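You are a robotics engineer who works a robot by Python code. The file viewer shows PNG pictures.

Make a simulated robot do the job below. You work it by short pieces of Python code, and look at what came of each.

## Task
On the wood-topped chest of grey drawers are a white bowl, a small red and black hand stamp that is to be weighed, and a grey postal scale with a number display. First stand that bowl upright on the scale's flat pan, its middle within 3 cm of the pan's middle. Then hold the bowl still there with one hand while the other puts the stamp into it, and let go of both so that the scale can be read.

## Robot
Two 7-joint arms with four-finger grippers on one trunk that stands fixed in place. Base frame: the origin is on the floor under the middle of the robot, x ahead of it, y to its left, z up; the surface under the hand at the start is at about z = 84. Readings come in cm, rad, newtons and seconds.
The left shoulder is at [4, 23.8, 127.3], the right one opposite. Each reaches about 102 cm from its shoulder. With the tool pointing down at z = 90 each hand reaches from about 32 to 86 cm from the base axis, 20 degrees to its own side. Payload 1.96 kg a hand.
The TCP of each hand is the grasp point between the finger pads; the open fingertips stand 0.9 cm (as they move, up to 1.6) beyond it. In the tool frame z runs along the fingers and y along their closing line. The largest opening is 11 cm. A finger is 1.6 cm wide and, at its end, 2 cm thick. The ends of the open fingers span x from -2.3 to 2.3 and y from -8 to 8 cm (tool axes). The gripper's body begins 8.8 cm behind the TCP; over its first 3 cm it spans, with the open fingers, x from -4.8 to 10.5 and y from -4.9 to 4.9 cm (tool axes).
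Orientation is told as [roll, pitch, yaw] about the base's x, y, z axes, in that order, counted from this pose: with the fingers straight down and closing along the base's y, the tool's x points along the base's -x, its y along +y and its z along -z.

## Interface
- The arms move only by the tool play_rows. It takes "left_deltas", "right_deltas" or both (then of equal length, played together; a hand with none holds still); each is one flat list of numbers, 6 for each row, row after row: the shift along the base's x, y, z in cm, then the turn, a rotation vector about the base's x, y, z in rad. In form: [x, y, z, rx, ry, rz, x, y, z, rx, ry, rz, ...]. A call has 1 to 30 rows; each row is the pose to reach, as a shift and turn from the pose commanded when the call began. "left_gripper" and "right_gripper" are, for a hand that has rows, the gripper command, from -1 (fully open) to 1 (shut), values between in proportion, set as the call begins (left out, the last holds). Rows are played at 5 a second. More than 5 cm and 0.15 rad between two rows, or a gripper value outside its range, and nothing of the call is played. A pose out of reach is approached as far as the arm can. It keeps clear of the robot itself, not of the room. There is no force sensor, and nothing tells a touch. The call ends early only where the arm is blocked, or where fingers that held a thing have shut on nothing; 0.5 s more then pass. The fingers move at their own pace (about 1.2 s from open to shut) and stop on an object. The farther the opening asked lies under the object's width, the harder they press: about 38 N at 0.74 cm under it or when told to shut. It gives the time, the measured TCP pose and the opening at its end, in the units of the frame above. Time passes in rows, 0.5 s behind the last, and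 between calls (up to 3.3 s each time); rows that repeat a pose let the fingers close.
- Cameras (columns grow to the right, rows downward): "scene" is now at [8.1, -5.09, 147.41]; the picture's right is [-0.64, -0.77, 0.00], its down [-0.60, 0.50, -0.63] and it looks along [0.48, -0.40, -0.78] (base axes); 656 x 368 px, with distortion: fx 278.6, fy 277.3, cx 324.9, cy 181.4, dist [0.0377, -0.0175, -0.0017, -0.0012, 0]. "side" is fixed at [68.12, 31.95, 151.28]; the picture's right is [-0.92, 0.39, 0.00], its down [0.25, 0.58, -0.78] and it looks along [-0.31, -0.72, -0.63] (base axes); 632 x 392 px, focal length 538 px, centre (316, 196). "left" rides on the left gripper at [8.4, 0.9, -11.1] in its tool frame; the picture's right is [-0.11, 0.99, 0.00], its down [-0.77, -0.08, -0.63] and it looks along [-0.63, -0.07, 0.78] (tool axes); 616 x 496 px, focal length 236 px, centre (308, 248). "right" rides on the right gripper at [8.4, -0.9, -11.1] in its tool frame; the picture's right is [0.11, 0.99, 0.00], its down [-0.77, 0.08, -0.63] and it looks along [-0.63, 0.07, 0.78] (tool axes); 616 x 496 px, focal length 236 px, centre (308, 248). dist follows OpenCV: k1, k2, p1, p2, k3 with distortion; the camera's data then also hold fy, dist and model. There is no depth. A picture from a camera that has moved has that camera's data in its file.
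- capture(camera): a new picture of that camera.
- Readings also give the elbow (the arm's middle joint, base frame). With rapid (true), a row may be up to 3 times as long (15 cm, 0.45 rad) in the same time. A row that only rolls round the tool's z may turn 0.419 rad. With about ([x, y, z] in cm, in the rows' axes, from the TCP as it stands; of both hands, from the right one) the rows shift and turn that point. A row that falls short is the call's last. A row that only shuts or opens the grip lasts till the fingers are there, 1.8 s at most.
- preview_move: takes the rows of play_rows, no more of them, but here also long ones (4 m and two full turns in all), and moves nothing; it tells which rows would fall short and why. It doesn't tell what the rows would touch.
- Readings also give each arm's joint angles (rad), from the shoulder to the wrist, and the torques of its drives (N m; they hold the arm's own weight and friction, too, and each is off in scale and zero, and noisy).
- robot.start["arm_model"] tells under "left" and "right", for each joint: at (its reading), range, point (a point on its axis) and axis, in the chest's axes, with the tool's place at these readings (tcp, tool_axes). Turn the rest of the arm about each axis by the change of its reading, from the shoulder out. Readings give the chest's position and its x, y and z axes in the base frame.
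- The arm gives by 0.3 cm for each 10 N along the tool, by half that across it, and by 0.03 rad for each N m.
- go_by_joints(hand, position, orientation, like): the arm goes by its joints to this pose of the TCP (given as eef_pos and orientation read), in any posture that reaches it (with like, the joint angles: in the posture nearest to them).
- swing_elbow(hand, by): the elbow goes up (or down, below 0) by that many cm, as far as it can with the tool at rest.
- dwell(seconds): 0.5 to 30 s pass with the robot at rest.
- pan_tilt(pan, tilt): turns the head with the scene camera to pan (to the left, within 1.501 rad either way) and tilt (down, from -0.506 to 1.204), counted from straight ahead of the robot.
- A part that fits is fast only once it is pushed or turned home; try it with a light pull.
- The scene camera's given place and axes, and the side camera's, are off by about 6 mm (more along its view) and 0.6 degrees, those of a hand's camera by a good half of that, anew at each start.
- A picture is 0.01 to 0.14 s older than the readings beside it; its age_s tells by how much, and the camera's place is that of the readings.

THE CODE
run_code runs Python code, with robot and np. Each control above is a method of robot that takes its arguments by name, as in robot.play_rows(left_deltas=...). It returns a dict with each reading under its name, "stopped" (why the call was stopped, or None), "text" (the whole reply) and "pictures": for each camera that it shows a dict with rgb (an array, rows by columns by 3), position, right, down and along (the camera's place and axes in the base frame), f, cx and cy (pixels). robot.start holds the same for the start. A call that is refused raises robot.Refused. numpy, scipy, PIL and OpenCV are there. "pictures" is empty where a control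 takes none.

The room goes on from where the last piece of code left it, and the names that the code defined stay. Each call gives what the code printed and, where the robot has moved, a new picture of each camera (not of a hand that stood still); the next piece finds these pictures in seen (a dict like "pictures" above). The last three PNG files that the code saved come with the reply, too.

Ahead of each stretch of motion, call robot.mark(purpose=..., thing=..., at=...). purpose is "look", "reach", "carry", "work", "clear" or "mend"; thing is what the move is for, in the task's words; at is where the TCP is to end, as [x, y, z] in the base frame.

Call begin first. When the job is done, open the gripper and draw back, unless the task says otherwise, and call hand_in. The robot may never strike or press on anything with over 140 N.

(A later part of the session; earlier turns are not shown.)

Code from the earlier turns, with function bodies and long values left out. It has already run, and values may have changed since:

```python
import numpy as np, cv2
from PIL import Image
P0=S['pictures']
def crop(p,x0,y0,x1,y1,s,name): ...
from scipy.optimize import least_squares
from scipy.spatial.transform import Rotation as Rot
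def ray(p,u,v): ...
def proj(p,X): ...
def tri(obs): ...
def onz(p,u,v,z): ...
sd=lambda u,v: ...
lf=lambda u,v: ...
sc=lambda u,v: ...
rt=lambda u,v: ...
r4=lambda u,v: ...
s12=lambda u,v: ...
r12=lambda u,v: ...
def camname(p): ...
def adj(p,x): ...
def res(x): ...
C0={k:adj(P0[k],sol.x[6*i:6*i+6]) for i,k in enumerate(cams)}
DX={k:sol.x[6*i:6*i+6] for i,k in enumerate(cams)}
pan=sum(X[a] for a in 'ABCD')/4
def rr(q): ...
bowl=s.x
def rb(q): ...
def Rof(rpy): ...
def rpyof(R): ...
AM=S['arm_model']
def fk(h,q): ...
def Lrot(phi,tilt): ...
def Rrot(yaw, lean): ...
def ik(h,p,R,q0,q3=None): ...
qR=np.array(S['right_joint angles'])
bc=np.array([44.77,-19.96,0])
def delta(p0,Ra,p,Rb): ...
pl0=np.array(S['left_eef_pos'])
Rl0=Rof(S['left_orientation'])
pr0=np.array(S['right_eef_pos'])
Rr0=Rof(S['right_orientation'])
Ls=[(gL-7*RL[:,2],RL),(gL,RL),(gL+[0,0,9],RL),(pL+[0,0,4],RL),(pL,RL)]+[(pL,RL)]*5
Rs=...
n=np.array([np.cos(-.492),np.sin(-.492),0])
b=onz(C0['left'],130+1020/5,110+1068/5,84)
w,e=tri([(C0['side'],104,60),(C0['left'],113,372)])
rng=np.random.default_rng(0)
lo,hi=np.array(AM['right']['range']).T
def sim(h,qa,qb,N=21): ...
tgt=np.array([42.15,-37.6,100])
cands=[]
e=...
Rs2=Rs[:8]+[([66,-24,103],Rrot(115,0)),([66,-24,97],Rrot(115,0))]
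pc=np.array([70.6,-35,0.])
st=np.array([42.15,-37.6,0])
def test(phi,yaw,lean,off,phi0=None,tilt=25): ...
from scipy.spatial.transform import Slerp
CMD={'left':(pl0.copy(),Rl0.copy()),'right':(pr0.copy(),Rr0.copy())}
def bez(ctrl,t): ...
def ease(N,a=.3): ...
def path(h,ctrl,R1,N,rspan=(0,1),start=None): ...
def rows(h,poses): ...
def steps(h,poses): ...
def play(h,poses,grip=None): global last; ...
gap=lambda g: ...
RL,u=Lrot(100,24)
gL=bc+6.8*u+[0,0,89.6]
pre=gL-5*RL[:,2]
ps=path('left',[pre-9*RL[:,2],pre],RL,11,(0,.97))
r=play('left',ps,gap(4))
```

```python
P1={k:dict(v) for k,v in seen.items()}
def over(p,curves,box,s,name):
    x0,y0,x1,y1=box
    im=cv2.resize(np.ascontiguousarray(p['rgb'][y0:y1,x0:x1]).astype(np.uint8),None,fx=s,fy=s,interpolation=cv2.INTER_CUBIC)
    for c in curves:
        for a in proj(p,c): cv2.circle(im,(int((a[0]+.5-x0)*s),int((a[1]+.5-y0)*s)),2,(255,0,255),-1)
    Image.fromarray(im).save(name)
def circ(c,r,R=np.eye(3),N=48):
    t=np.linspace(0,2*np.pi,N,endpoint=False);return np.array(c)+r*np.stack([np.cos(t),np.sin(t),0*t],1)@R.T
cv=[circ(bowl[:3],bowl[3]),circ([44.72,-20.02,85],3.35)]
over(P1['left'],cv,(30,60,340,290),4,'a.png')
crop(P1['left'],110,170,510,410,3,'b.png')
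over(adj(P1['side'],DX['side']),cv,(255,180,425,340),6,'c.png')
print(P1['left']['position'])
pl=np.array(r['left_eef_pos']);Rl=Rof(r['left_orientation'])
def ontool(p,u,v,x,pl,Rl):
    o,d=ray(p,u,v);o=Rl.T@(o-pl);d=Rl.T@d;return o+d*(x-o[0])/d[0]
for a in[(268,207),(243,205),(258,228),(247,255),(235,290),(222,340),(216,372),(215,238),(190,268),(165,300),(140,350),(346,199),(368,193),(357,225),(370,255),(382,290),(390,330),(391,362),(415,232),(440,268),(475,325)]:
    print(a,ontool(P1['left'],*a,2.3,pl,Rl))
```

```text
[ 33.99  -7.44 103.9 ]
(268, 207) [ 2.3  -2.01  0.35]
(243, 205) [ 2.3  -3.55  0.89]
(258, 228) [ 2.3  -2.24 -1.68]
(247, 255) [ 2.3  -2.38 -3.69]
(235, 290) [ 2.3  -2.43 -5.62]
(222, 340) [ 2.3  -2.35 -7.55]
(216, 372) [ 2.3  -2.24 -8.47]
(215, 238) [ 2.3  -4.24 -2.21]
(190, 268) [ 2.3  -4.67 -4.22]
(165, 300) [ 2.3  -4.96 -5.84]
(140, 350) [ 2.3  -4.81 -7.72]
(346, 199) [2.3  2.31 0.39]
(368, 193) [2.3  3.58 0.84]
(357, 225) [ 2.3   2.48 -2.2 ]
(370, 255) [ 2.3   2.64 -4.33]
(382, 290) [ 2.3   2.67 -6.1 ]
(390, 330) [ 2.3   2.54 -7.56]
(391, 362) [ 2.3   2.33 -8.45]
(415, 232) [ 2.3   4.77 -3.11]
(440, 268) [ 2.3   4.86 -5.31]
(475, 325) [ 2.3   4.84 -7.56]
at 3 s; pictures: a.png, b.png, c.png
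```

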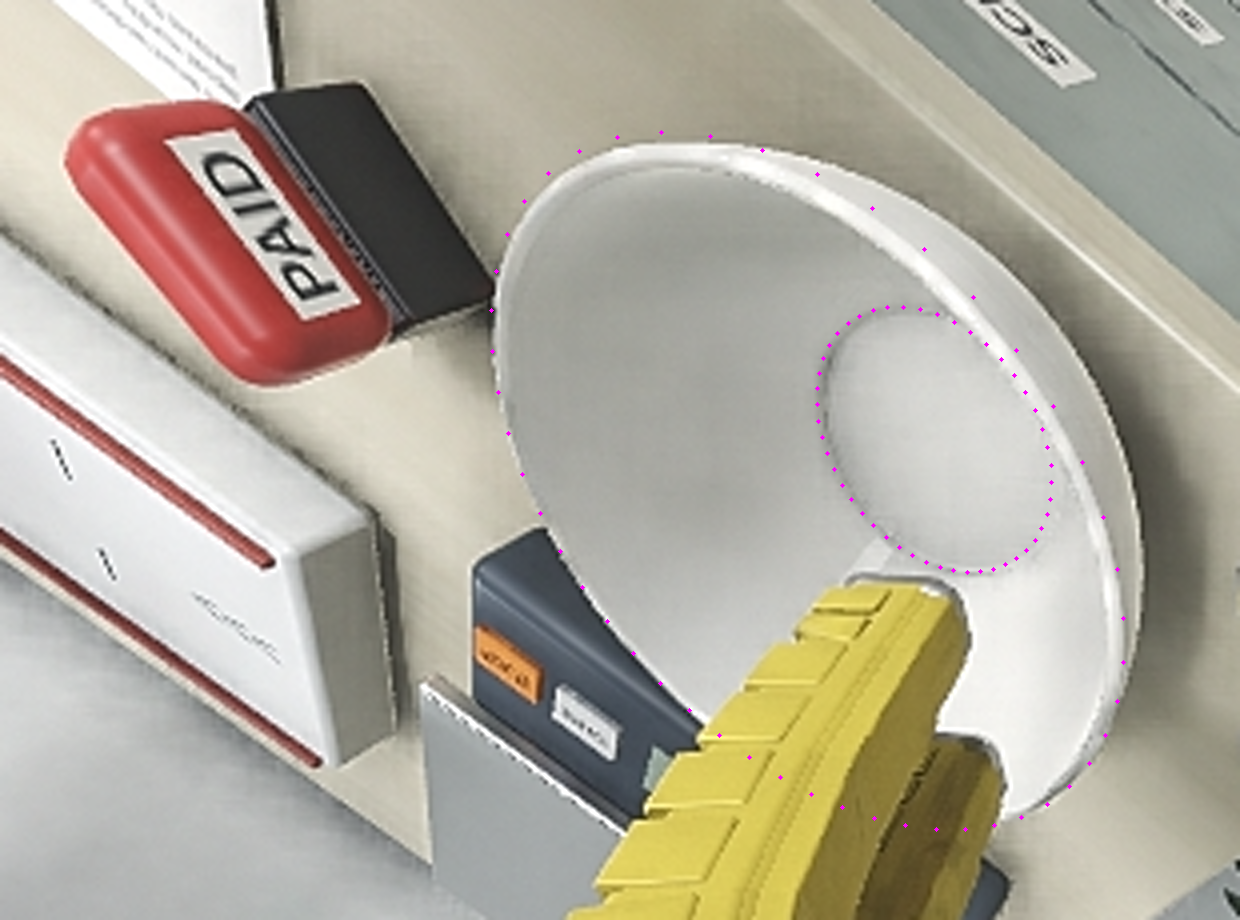

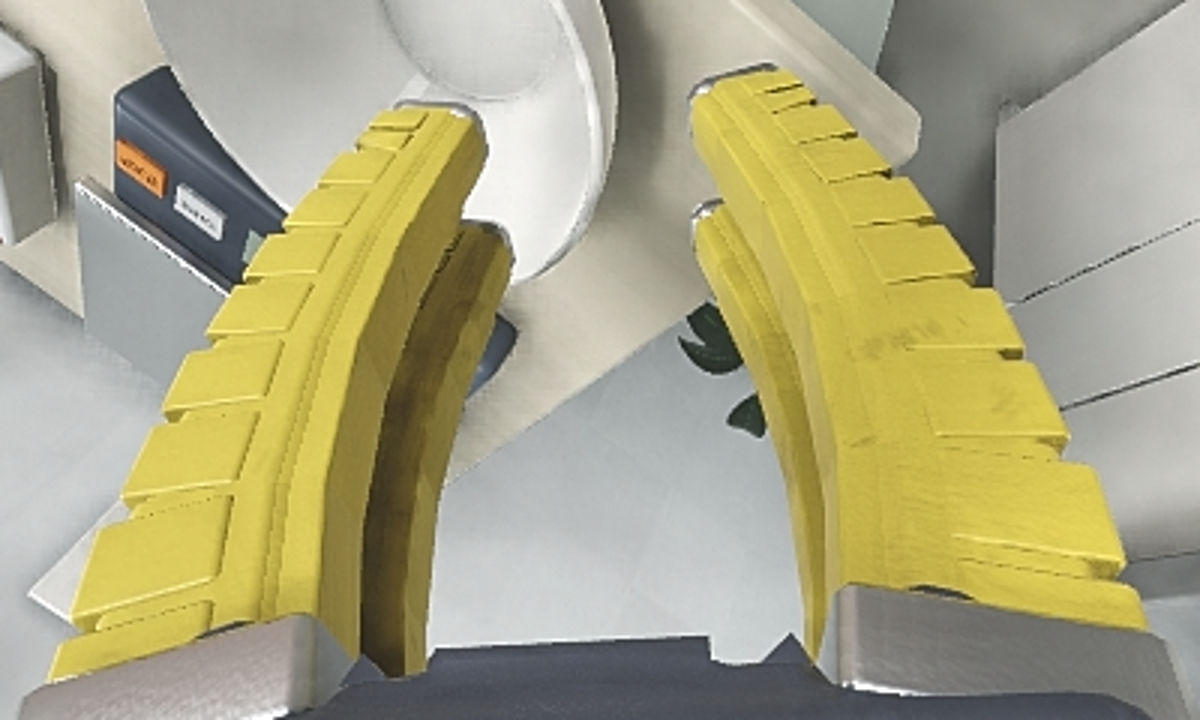

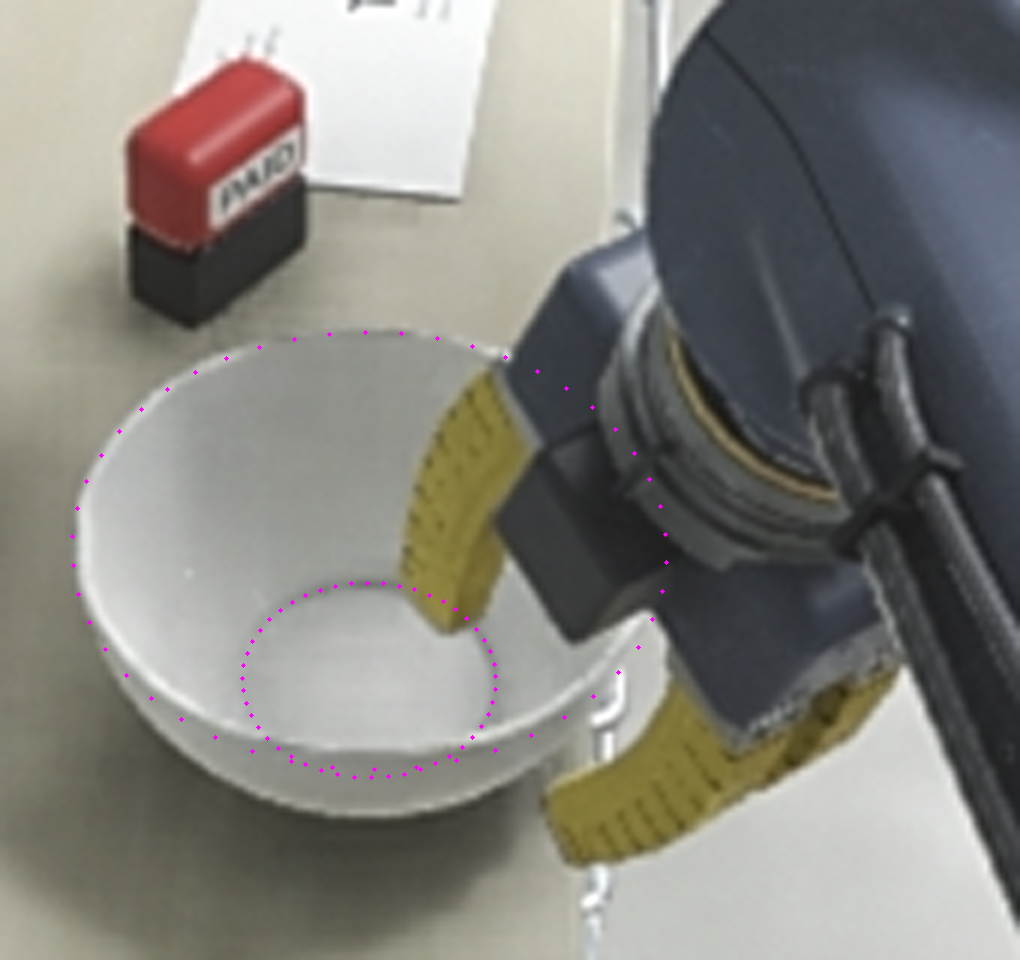

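```python
L1=P1['left'];S1=adj(P1['side'],DX['side'])
l4=lambda u,v:(L1,30+u/4-.5,60+v/4-.5)
s6=lambda u,v:(S1,255+u/6-.5,180+v/6-.5)
rimc=[l4(660,153),l4(760,170),l4(850,212),l4(940,284),l4(1020,380),l4(1085,495),l4(1117,620),l4(1098,735),l4(1040,800),l4(560,175),l4(515,245),l4(500,330),l4(514,430),l4(560,540),l4(640,655),
s6(84,520),s6(110,620),s6(200,712),s6(350,752),s6(480,735),s6(580,685),s6(130,425),s6(250,355),s6(380,334)]
def rr(q): return [np.linalg.norm(onz(p,u,v,q[2])[:2]-q[:2])-q[3] for p,u,v in rimc]
s=least_squares(rr,[45,-20,91,7.3]);print(s.x,np.array(s.fun));rimq=s.x
# silhouette rays: r as a function of depth below the rim
sil=[l4(900,185),l4(1000,258),l4(1080,360),l4(1130,480),l4(1143,570),l4(1135,660),s6(370,817),s6(250,795),s6(160,730)]
D=np.array([.5,1,1.5,2,2.5,3,3.5,4,4.5,5])
M=np.array([[np.linalg.norm(onz(*o,rimq[2]-d)[:2]-rimq[:2]) for d in D] for o in sil]);print(D);print(M);print(M.min(0))
b3=lambda u,v:(110+u/3-.5,170+v/3-.5)
for a,b in(((692,92),(694,210)),((480,118),(505,232))):
    for x in(2.0,2.3,2.6):print(x,ontool(L1,*b3(*a),x,pl,Rl),ontool(L1,*b3(*b),x-3,pl,Rl))
for a in[(416,195),(455,195),(394,362),(490,375),(198,219),(165,222),(212,372)]:print(a,ontool(P0['left'],*a,2.3,pl0,Rl0))
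crop(P0['scene'],330,0,430,70,10,'a.png');crop(P1['side'],315,230,415,330,10,'b.png');crop(L1,330,180,500,400,5,'c.png')
```

```text
[ 44.74 -19.88  90.69   7.23] [-0.05 -0.04  0.02  0.03  0.03  0.1   0.16  0.14  0.08  0.08 -0.02 -0.05
 -0.06 -0.1  -0.08  0.11 -0.1  -0.02 -0.12 -0.2  -0.17  0.16  0.01  0.08]
[0.5 1.  1.5 2.  2.5 3.  3.5 4.  4.5 5. ]
[[7.8  7.55 7.31 7.08 6.86 6.65 6.46 6.28 6.12 5.97]
 [8.02 7.73 7.44 7.15 6.86 6.58 6.31 6.03 5.76 5.5 ]
 [8.07 7.77 7.46 7.16 6.85 6.55 6.24 5.94 5.63 5.33]
 [7.95 7.67 7.38 7.11 6.83 6.56 6.3  6.04 5.8  5.56]
 [7.77 7.53 7.3  7.08 6.87 6.68 6.5  6.34 6.2  6.08]
 [7.57 7.42 7.29 7.18 7.1  7.05 7.02 7.02 7.05 7.1 ]
 [8.61 8.21 7.81 7.41 7.02 6.62 6.22 5.82 5.42 5.03]
 [8.49 8.12 7.75 7.39 7.03 6.67 6.32 5.98 5.65 5.32]
 [7.91 7.62 7.34 7.08 6.83 6.6  6.39 6.2  6.03 5.89]]
[7.57 7.42 7.29 7.08 6.83 6.55 6.22 5.82 5.42 5.03]
2.0 [2.   2.04 0.89] [-1.    2.04  1.13]
2.3 [2.3  1.98 0.32] [-0.7   2.    0.74]
2.6 [ 2.6   1.93 -0.24] [-0.4   1.97  0.35]
2.0 [ 2.   -2.03  0.68] [-1.   -2.14  0.93]
2.3 [ 2.3  -1.9   0.13] [-0.7  -2.05  0.54]
2.6 [ 2.6  -1.76 -0.43] [-0.4  -1.95  0.16]
(416, 195) [2.3  5.91 0.27]
(455, 195) [ 2.3   7.68 -0.1 ]
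(394, 362) [ 2.3   2.43 -8.15]
(490, 375) [ 2.3   4.49 -8.55]
(198, 219) [ 2.3  -5.64 -0.1 ]
(165, 222) [ 2.3 -7.5 -0.1]
(212, 372) [ 2.3  -2.25 -8.17]
at 3 s; pictures: a.png, b.png, c.png
```

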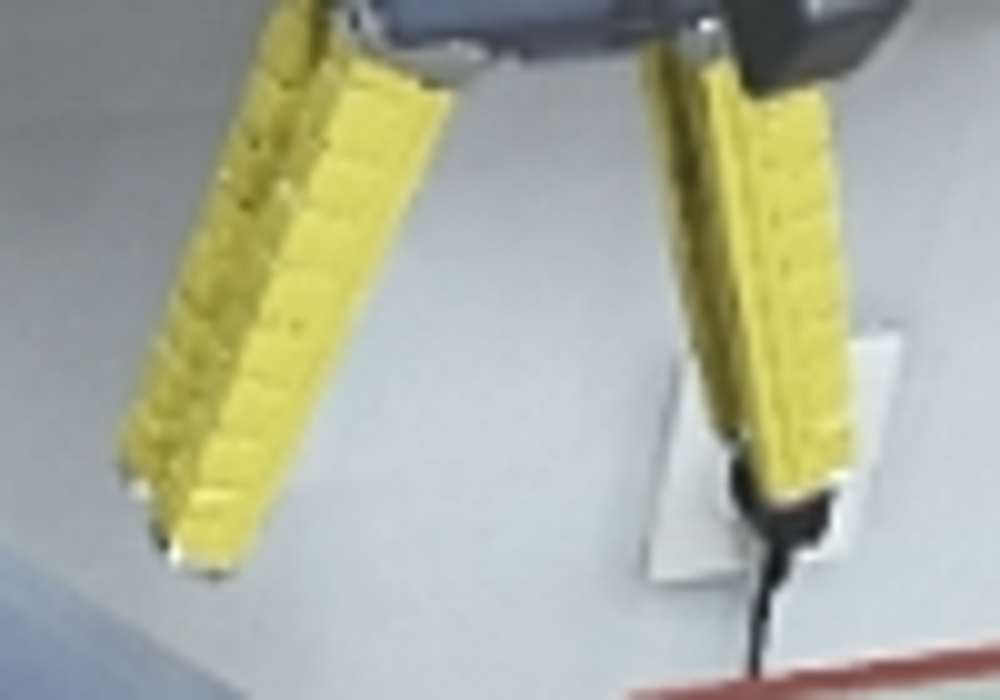

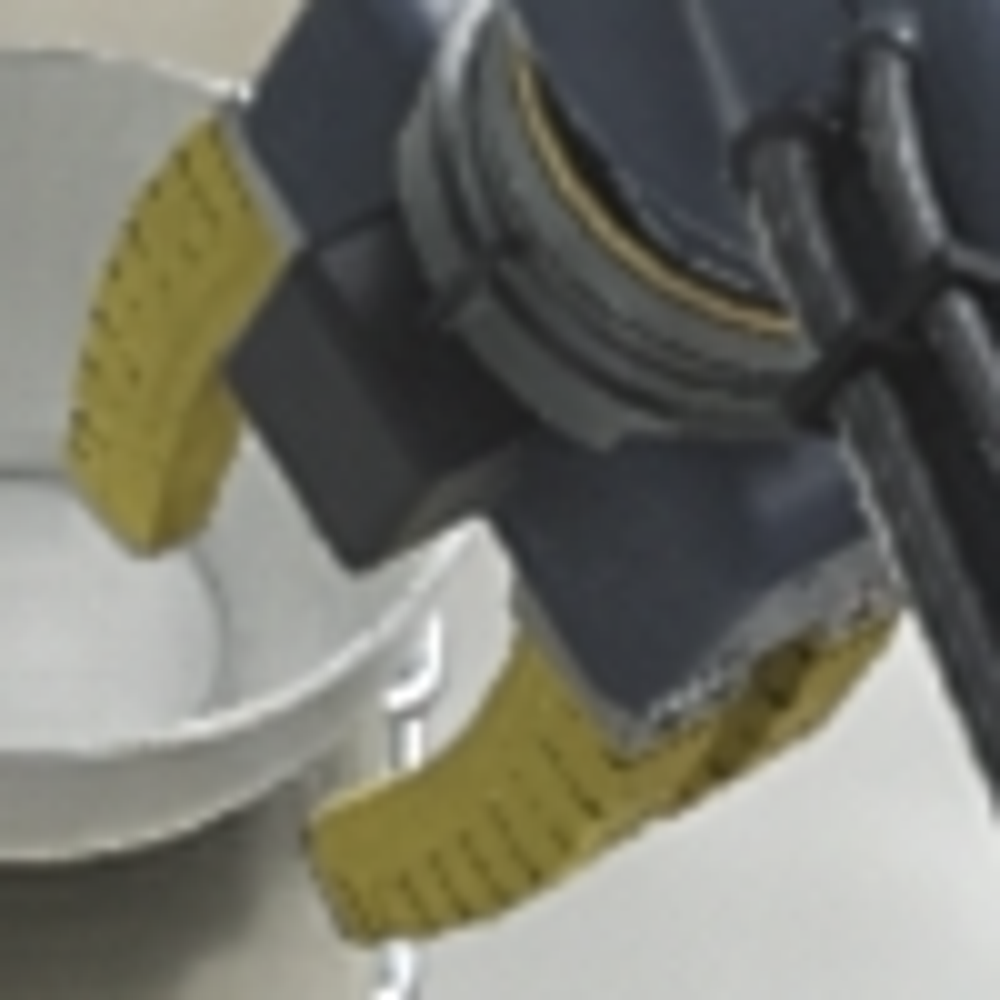

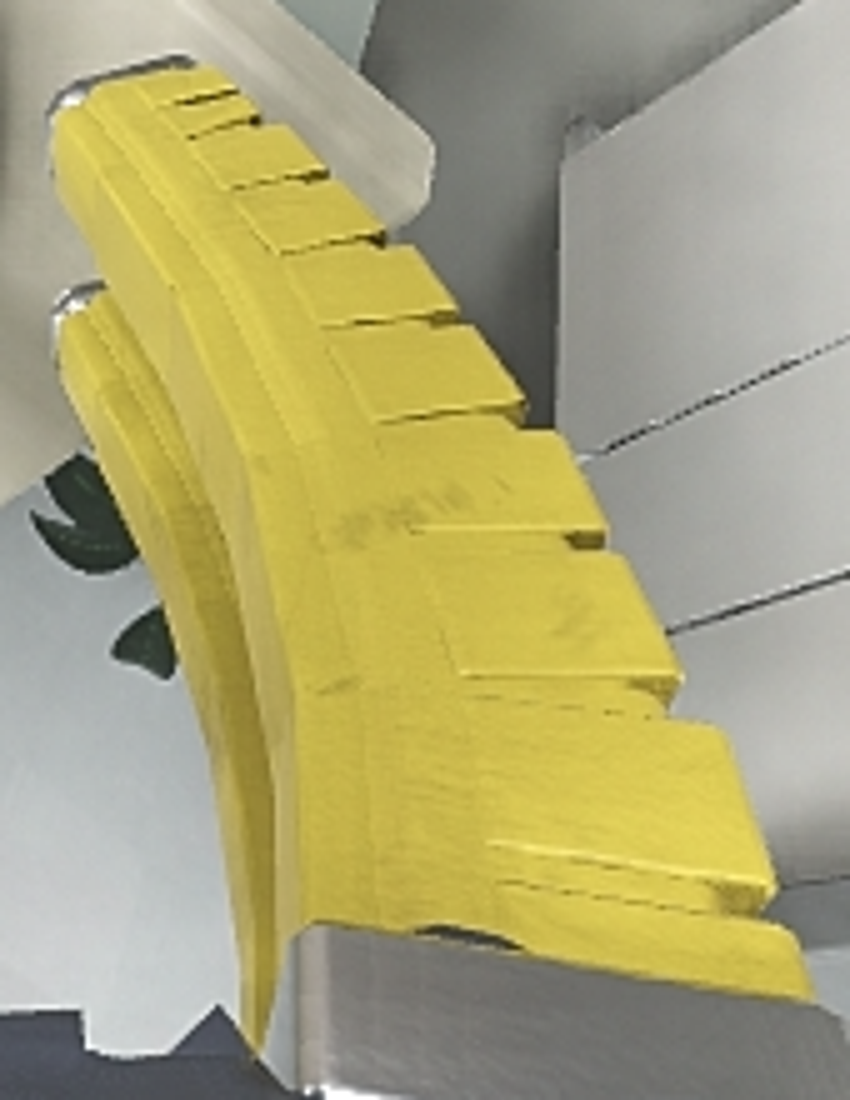

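```python
print('screen corner',tri([(C0['scene'],37,235),(C0['left'],553,177)]))
bc=np.array([44.75,-19.92,0])
test(100,95,10,0,tilt=37)
RL,u=Lrot(100,37)
gL=bc+6.68*u+[0,0,88.6]
ps=path('left',[gL],RL,5);print(steps('left',ps))
q,e=ik('left',gL,RL,np.array(last['left_joint angles']));print(q,fk('left',q)[2][[3,5]])
robot.mark(purpose='reach',thing='white bowl',at=[float(x) for x in gL])
r=play('left',ps,gap(3.4))
```

```text
screen corner (array([82.49, 29.51, 81.22]), [0.01, 0.01])
100 95 10 0 left hand would fall short: row 1, 2, 3, 4, 5, 6, 7, 8, 9, 10, 11 (row 1: joint 5 at its end (1 is at the shoulder); short by 10.4 cm and 0.419 rad; no clear posture reac
(np.float64(1.522938946782865), 0.05803134254234086)
[ 1.12  0.32 -1.63  2.   -2.57  1.12 -1.51] [[ 42.55  34.62 108.27]
 [ 41.21   0.16 106.8 ]]
stopped None t 4.1 cmd [ 43.59 -13.34  88.6 ] [-0.65  0.    0.17]
  eef_pos [43.46, -13.14, 88.62]
  orientation [-0.642, -0.001, 0.175]
  finger_gap 3.53
  joint angles [1.112, 0.319, -1.625, 2.005, -2.576, 1.136, -1.513]
  joint torques [25.52, -1.56, 11.39, 5.16, -0.23, -0.9, 0.05]
  elbow [42.61, 34.68, 108.04]
at 4 s; pictures: scene, left, side
```

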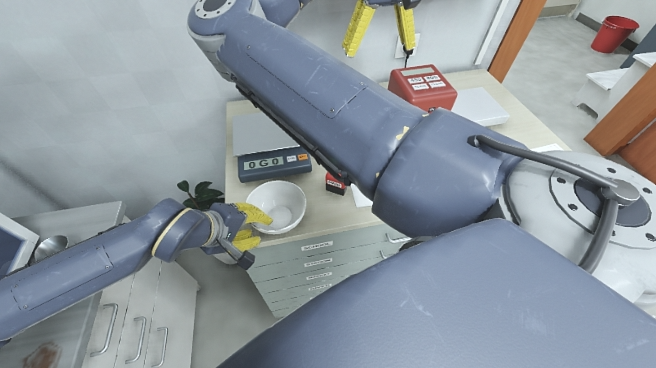

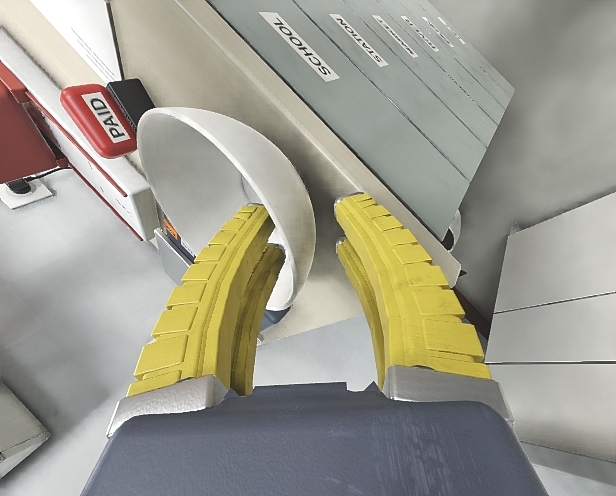

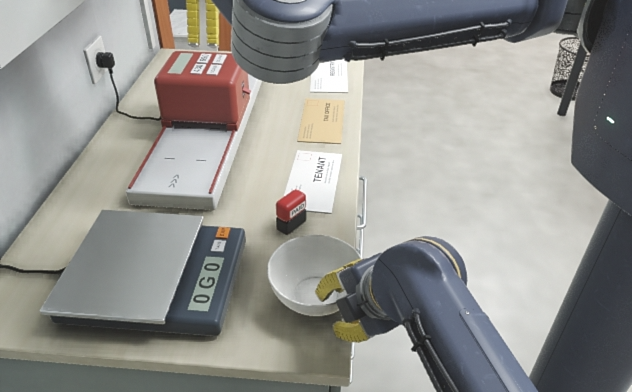

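```python
P2={k:dict(v) for k,v in seen.items()}
def test(phi,yaw,lean,off,tilt=37):
    RLp,up=Lrot(phi,tilt)
    pL=pc+6.75*up+[0,0,93.4]
    Ls=[(gL+[0,0,8],RL),(pL+[0,0,3],RLp),(pL,RLp)]+[(pL,RLp)]*6
    d=pc+off*up
    Rs=[CMD['right']]*3+[(st+[0,0,97],Rrot(25,lean)),(st+[0,0,88.3],Rrot(25,lean)),(st+[3,-1,101],Rrot(35,lean)),(d+[0,0,102],Rrot(yaw,lean)),(d+[0,0,94],Rrot(yaw,lean)),(d+[0,0,103],Rrot(yaw,lean))]
    r=robot.preview_move(left_deltas=rows('left',Ls),right_deltas=rows('right',Rs))
    print(phi,yaw,lean,off,r['text'][:170]);return 'every row' in r['text']
ok=test(100,95,0,0);test(100,95,0,2)
if ok: r=play('left',[CMD['left']],1)
```

```text
100 95 0 0 every row is in reach
100 95 0 2 every row is in reach
stopped None t 5.0 cmd [ 43.59 -13.34  88.6 ] [-0.65  0.    0.17]
  eef_pos [43.47, -13.18, 88.61]
  orientation [-0.645, -0.004, 0.174]
  finger_gap 0.76
  joint angles [1.108, 0.319, -1.623, 2.005, -2.578, 1.133, -1.513]
  joint torques [25.49, -0.77, 10.89, 5.12, -0.2, -0.66, 0.01]
  elbow [42.74, 34.68, 107.91]
at 5 s; pictures: scene, left, side
```

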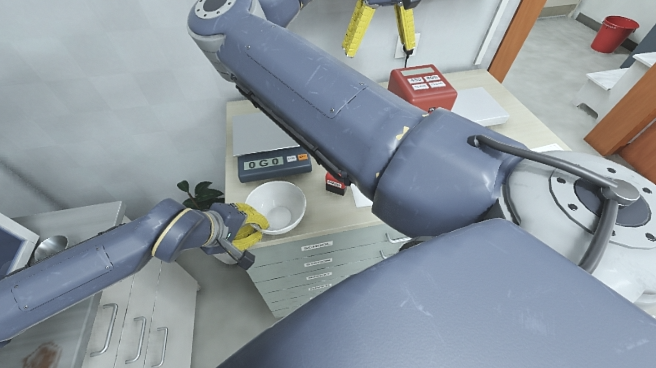

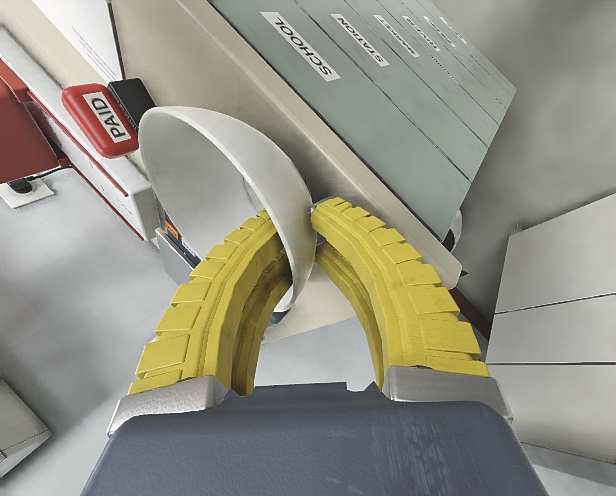

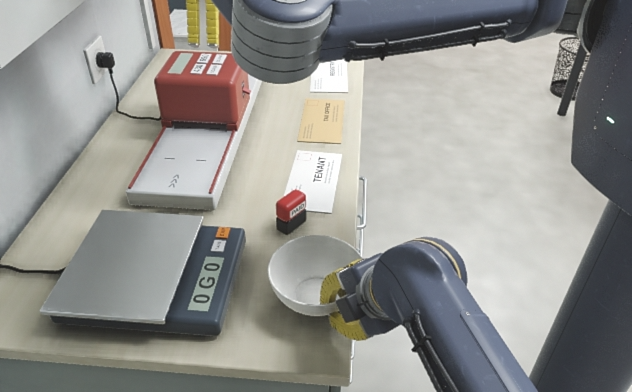

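```python
P3={k:dict(v) for k,v in seen.items()};r3=last
shift=pc-bc;dirn=shift/np.linalg.norm(shift)
pL=gL+shift+[0,0,4.77]
robot.mark(purpose='carry',thing='white bowl',at=[float(x) for x in pL])
ps=path('left',[gL+[0,0,6],gL+[0,0,8.5]+2.5*dirn],RL,7);print(steps('left',ps))
r=play('left',ps)
```

```text
(np.float64(1.6584247975797504), 1.6201851543240219e-16)
stopped None t 6.9 cmd [ 45.75 -14.6   97.1 ] [-0.65  0.    0.17]
  eef_pos [45.67, -14.65, 97.08]
  orientation [-0.642, 0.0, 0.175]
  finger_gap 2.03
  joint angles [1.257, 0.29, -1.552, 2.025, -2.433, 1.215, -1.524]
  joint torques [27.15, -1.96, 11.94, 3.44, -0.29, -0.82, 0.04]
  elbow [45.36, 33.32, 113.98]
at 7 s; pictures: scene, left, side
```

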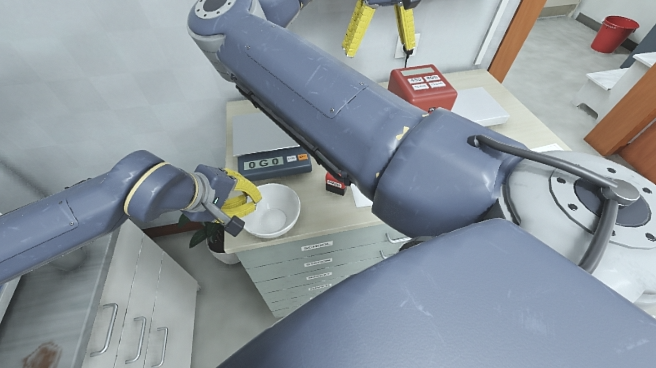

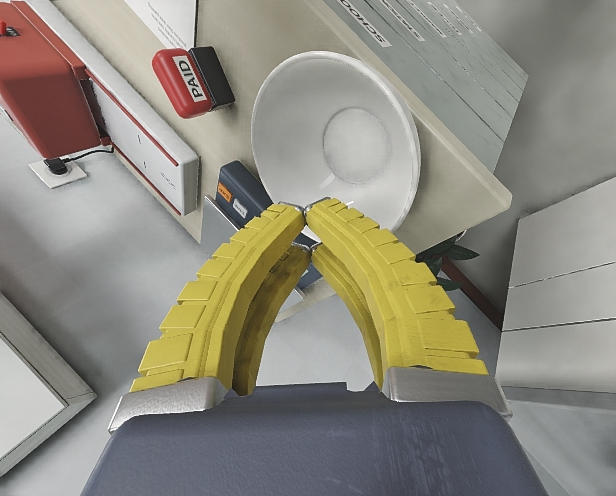

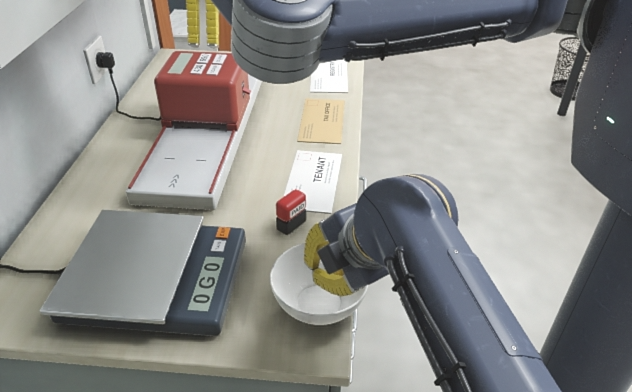

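```python
P4={k:dict(v) for k,v in seen.items()};r4_=last
print(last['text']);print(last['pictures'].keys())
pp=last['pictures']
if 'left' in pp: crop(pp['left'],60,20,520,420,2,'a.png')
if 'side' in pp: crop(pp['side'],240,170,430,350,5,'b.png')
crop(P3['left'],110,80,510,410,3,'c.png')
```

```text
time_s: 6.9
left_eef_pos: [45.67, -14.65, 97.08]
left_orientation: [-0.642, 0.0, 0.175]
left_finger_gap: 2.03
left_joint angles: [1.257, 0.29, -1.552, 2.025, -2.433, 1.215, -1.524]
left_joint torques: [27.15, -1.96, 11.94, 3.44, -0.29, -0.82, 0.04]
left_elbow: [45.36, 33.32, 113.98]
right_eef_pos: [48.12, -54.96, 116.61]
right_orientation: [0.001, 0.0, -0.492]
right_finger_gap: 10.96
right_joint angles: [1.571, -0.106, 1.244, 1.772, 0.576, 2.423, 1.031]
right_joint torques: [26.59, 0.33, -9.62, -2.32, -0.16, 0.23, 0.27]
right_elbow: [48.04, -22.52, 128.38]
left joints allow a turn about the tool's z of: [2.967, -5.061]
chest position: [-0.04, 0.04, 127.36]
chest axes: [[1.0, 0.0, 0.0], [0.0, 1.0, 0.0], [0.0, 0.0, 1.0]]
head pan, tilt: [-0.695, 0.895]
dict_keys([])
at 7 s; pictures: c.png
```

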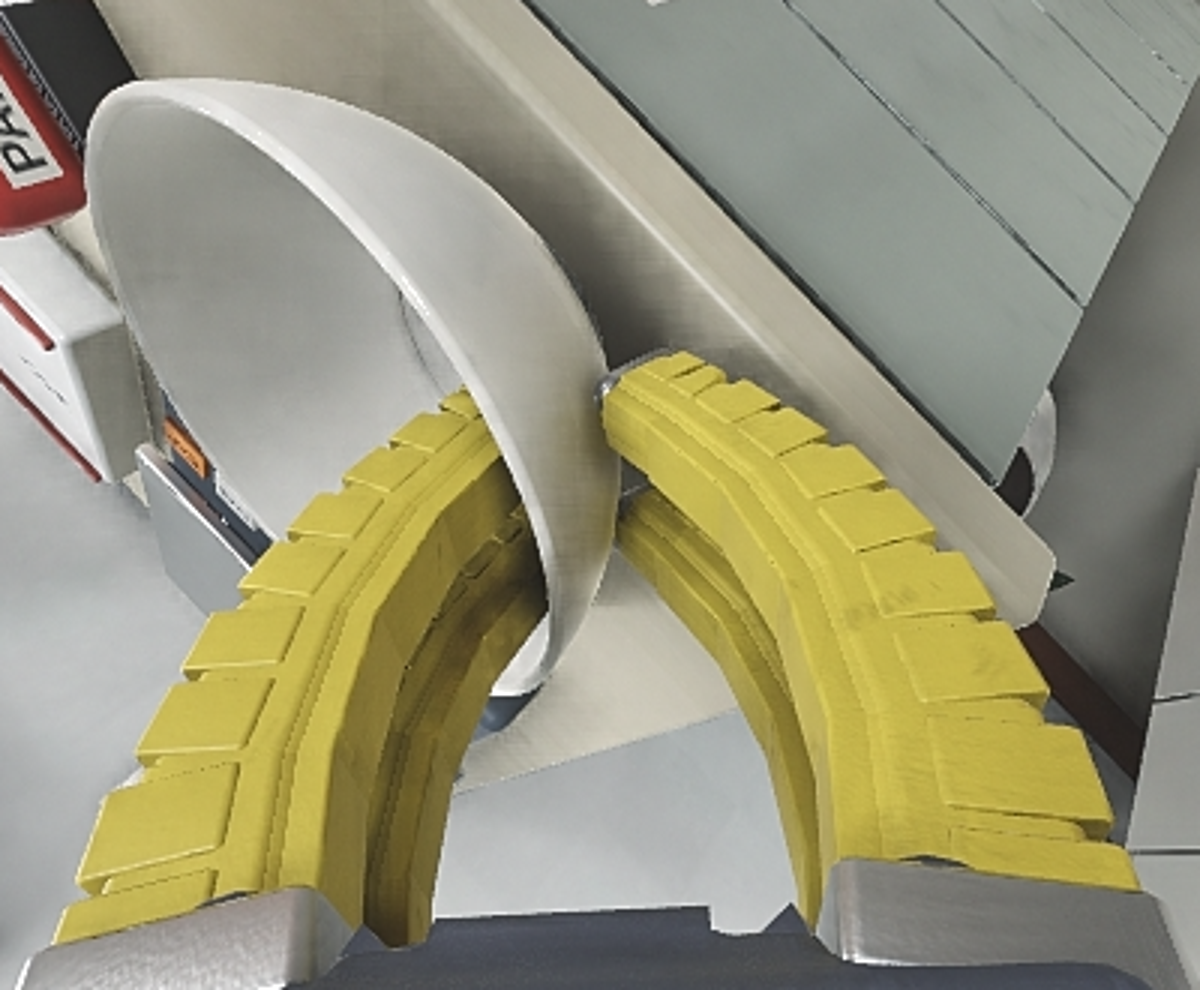

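```python
c=robot.capture(camera='left');print(c['text'])
crop(P4['left'],130,30,450,290,4,'a.png');crop(P4['side'],255,180,425,340,6,'b.png');crop(P4['scene'],210,160,330,260,8,'c.png')
```

```text
taken
at 7 s; pictures: a.png, b.png, c.png
```

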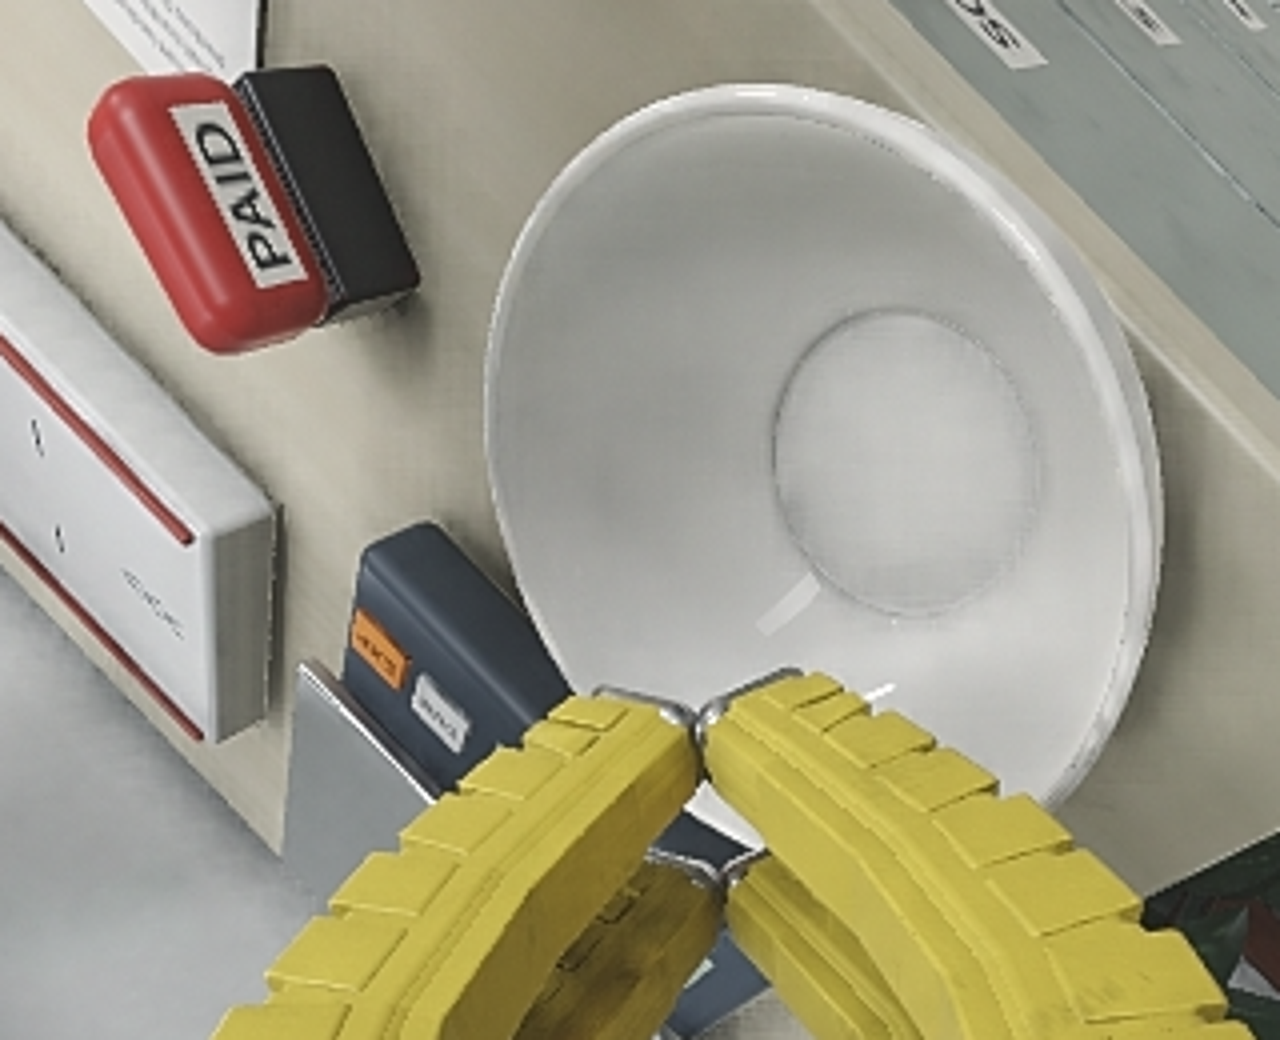

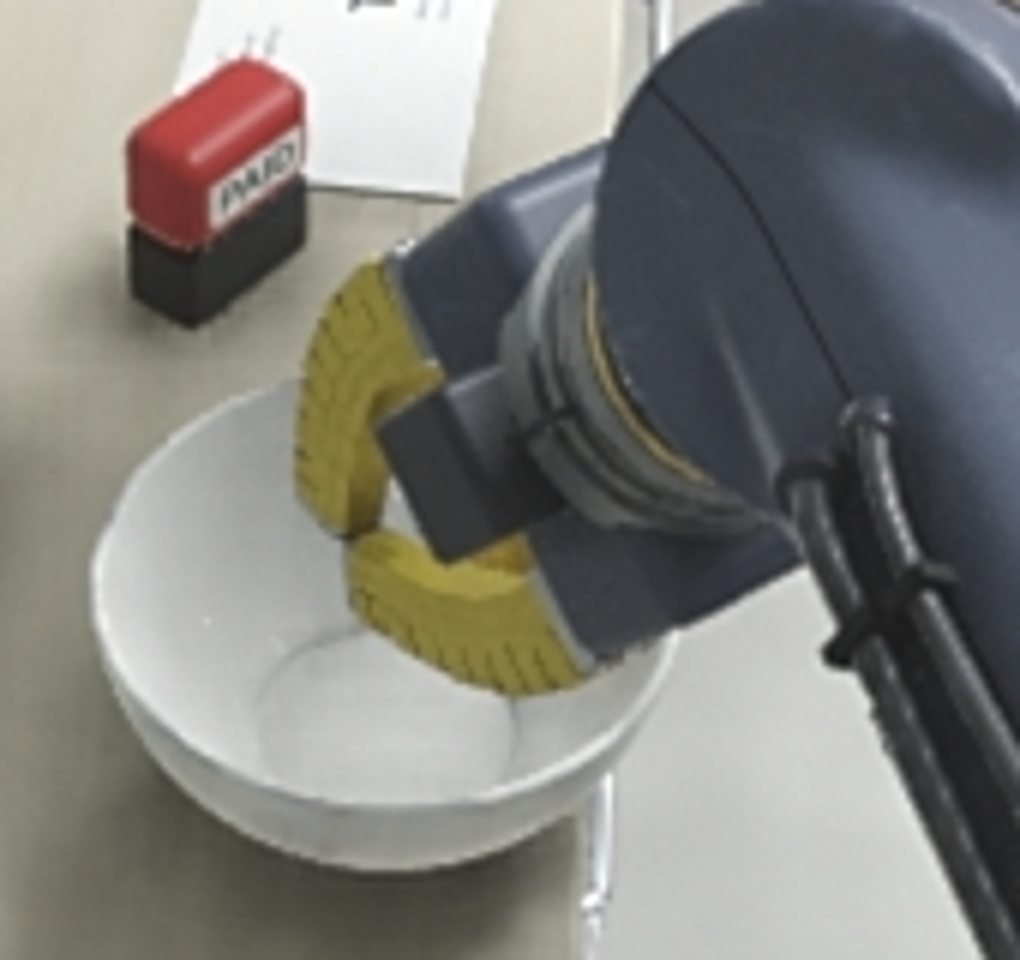

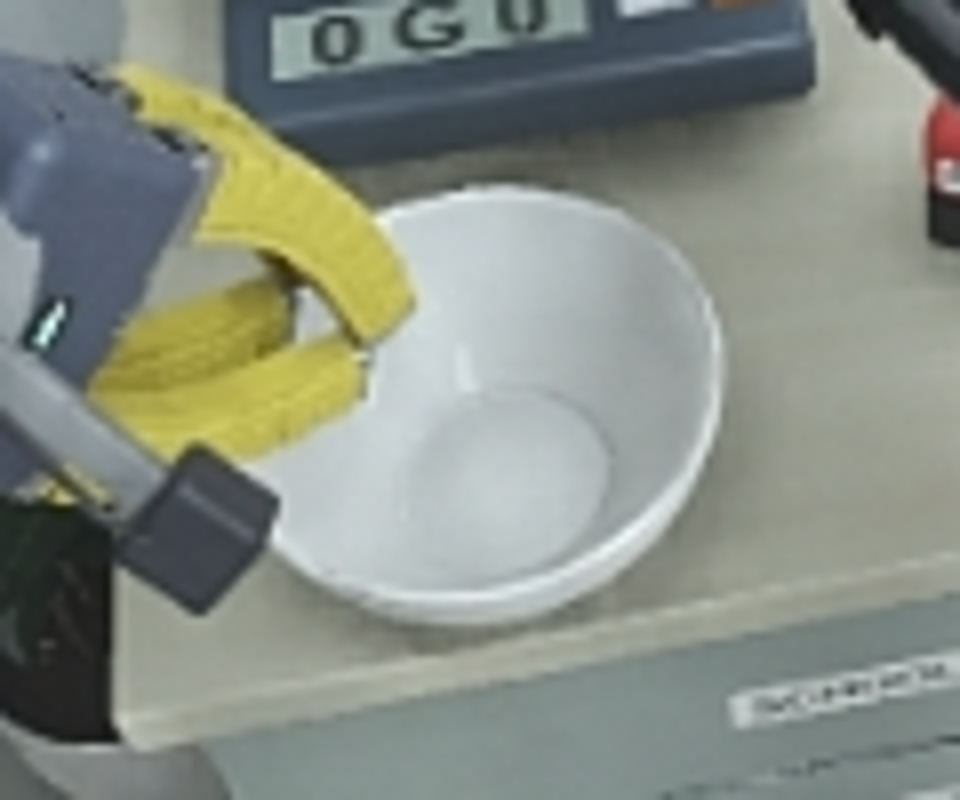

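```python
d=robot.dwell(seconds=0.5);print(d['text'])
L4=P4['left'];S4=adj(P4['side'],DX['side'])
l4=lambda u,v:(L4,130+u/4-.5,30+v/4-.5)
s6=lambda u,v:(S4,255+u/6-.5,180+v/6-.5)
rimc=[l4(750,95),l4(890,128),l4(1020,232),l4(1105,370),l4(1146,540),l4(1120,710),l4(620,142),l4(530,260),l4(494,410),l4(510,550),l4(560,665),
s6(103,575),s6(140,685),s6(250,775),s6(380,806),s6(520,783),s6(630,705),s6(145,470),s6(260,395)]
s=least_squares(rr,[45,-20,91,7.3]);print(s.x,np.array(s.fun));rimq2=s.x
botp=[l4(773,450),l4(810,345),l4(890,308),l4(985,350),l4(1040,470),l4(910,617),l4(815,572)]
s=least_squares(lambda q:[np.linalg.norm(onz(*o,85)[:2]-q[:2])-q[2] for o in botp],[45,-18,3.3]);print(s.x)
```

```text
time_s: 7.6
left_eef_pos: [45.68, -14.65, 97.07]
left_orientation: [-0.642, -0.002, 0.175]
left_finger_gap: 0.0
left_joint angles: [1.257, 0.29, -1.55, 2.025, -2.433, 1.215, -1.525]
left_joint torques: [26.79, -1.3, 11.56, 3.7, -0.23, -0.73, 0.04]
left_elbow: [45.27, 33.26, 113.95]
right_eef_pos: [48.13, -54.96, 116.62]
right_orientation: [0.001, 0.0, -0.492]
right_finger_gap: 10.96
right_joint angles: [1.571, -0.106, 1.244, 1.772, 0.576, 2.423, 1.031]
right_joint torques: [26.32, 0.06, -9.72, -1.91, -0.13, 0.3, 0.23]
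right_elbow: [48.04, -22.52, 128.38]
chest position: [-0.04, 0.04, 127.36]
chest axes: [[1.0, 0.0, 0.0], [0.0, 1.0, 0.0], [0.0, 0.0, 1.0]]
head pan, tilt: [-0.695, 0.895]
[ 44.95 -18.02  91.03   7.18] [ 0.07  0.08  0.08  0.09  0.1   0.09 -0.03 -0.17 -0.11  0.01 -0.04  0.06
 -0.08 -0.03 -0.   -0.1  -0.26  0.15  0.09]
[ 44.98 -18.27   3.44]
at 8 s; pictures: scene, side
```

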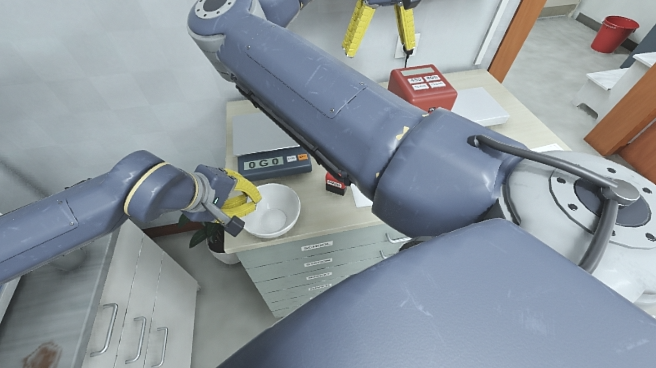

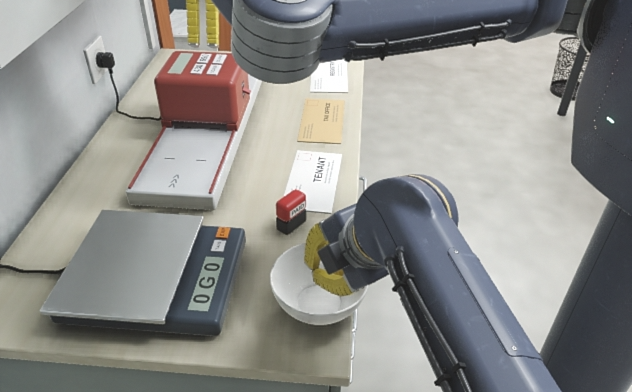

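```python
for sub in(rimc[:11],rimc[11:]):
    s=least_squares(lambda q:[np.linalg.norm(onz(*o,90.75)[:2]-q[:2])-q[2] for o in sub],[45,-18,7.2]);print(s.x)
print('side diff',np.abs(seen['side']['rgb'][235:330,265:370].astype(float)-P4['side']['rgb'][235:330,265:370]).mean())
bc=np.array([44.97,-18.22,0])
RL,u=Lrot(100,38)
gL=bc+6.42*u+[0,0,88.05]
ps=path('left',[bc+9.5*u+[0,0,96],bc+8.6*u+[0,0,92],gL],RL,10);print(steps('left',ps))
for p,R in ps:
    print([np.array([(p+R@a-bc)@u,(p+R@a)[2]]) for a in([0,-1.7,.6],[0,1.7,.6],[0,3.5,1.4])])
robot.mark(purpose='mend',thing='white bowl',at=[float(x) for x in gL])
r=play('left',ps,gap(3.3))
```

```text
[ 45.13 -18.1    7.35]
[ 44.92 -18.36   7.18]
side diff 1.7317627401837927
(np.float64(1.5583659887987156), 0.00223197471316696)
[array([ 2.1 , 97.57]), array([ 4.82, 95.52]), array([ 5.77, 93.8 ])]
[array([ 3.14, 97.3 ]), array([ 5.85, 95.25]), array([ 6.8 , 93.52])]
[array([ 4.47, 96.72]), array([ 7.18, 94.66]), array([ 8.13, 92.94])]
[array([ 5.64, 95.74]), array([ 8.34, 93.68]), array([ 9.28, 91.95])]
[array([ 6.28, 94.36]), array([ 8.97, 92.29]), array([ 9.91, 90.56])]
[array([ 6.31, 92.82]), array([ 9.  , 90.74]), array([ 9.94, 89.01])]
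[array([ 5.94, 91.31]), array([ 8.63, 89.22]), array([ 9.56, 87.49])]
[array([ 5.38, 89.93]), array([ 8.06, 87.84]), array([ 8.99, 86.11])]
[array([ 4.9 , 88.97]), array([ 7.58, 86.87]), array([ 8.5 , 85.14])]
[array([ 4.71, 88.62]), array([ 7.39, 86.53]), array([ 8.32, 84.79])]
stopped None t 9.8 cmd [ 43.86 -11.9   88.05] [-0.66  0.    0.17]
  eef_pos [43.81, -11.88, 87.97]
  orientation [-0.656, -0.001, 0.174]
  finger_gap 3.42
  joint angles [1.101, 0.358, -1.627, 2.012, -2.566, 1.098, -1.525]
  joint torques [25.23, -1.48, 11.43, 5.18, -0.28, -0.75, 0.04]
  elbow [41.87, 36.09, 107.97]
at 10 s; pictures: scene, left, side
```

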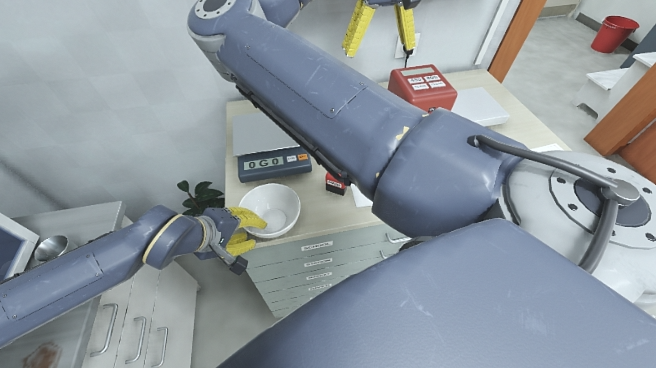

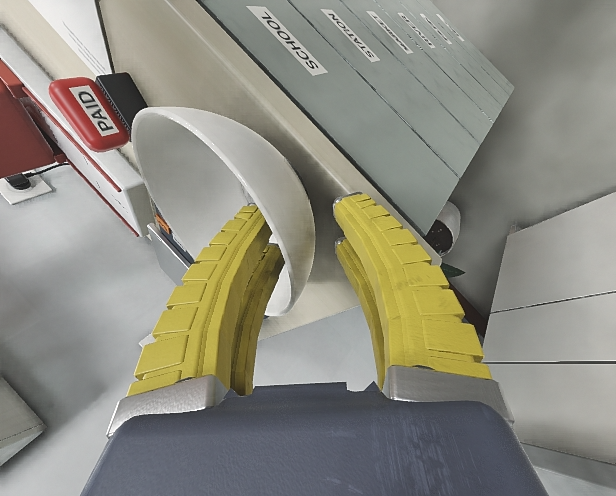

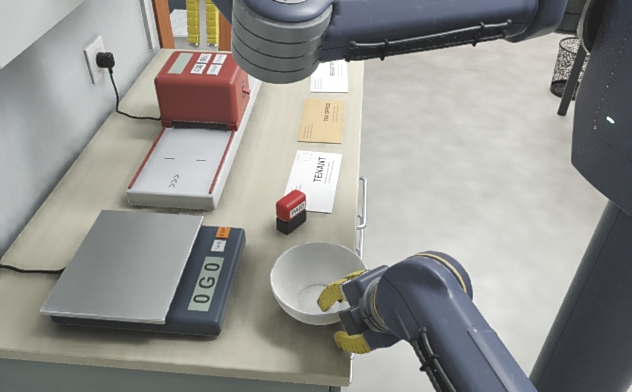

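```python
P5={k:dict(v) for k,v in seen.items()};r5=last
r=play('left',[CMD['left']],1);r6=last
G6=robot.capture(camera='left')['pictures']['left'];G6s=robot.capture(camera='side')['pictures']['side']
crop(G6,110,80,510,410,2,'a.png')
if .4<r['left_finger_gap']<1.4:
    r=play('left',path('left',[gL+[0,0,2]],RL,4))
```

```text
stopped None t 11.0 cmd [ 43.86 -11.9   88.05] [-0.66  0.    0.17]
  eef_pos [43.77, -11.87, 87.98]
  orientation [-0.66, 0.003, 0.174]
  finger_gap 0.29
  joint angles [1.1, 0.36, -1.625, 2.012, -2.559, 1.091, -1.529]
  joint torques [26.34, -1.21, 11.03, 4.39, -0.36, -0.81, 0.07]
  elbow [41.75, 36.09, 108.04]
at 11 s; pictures: scene, left, side, a.png
```

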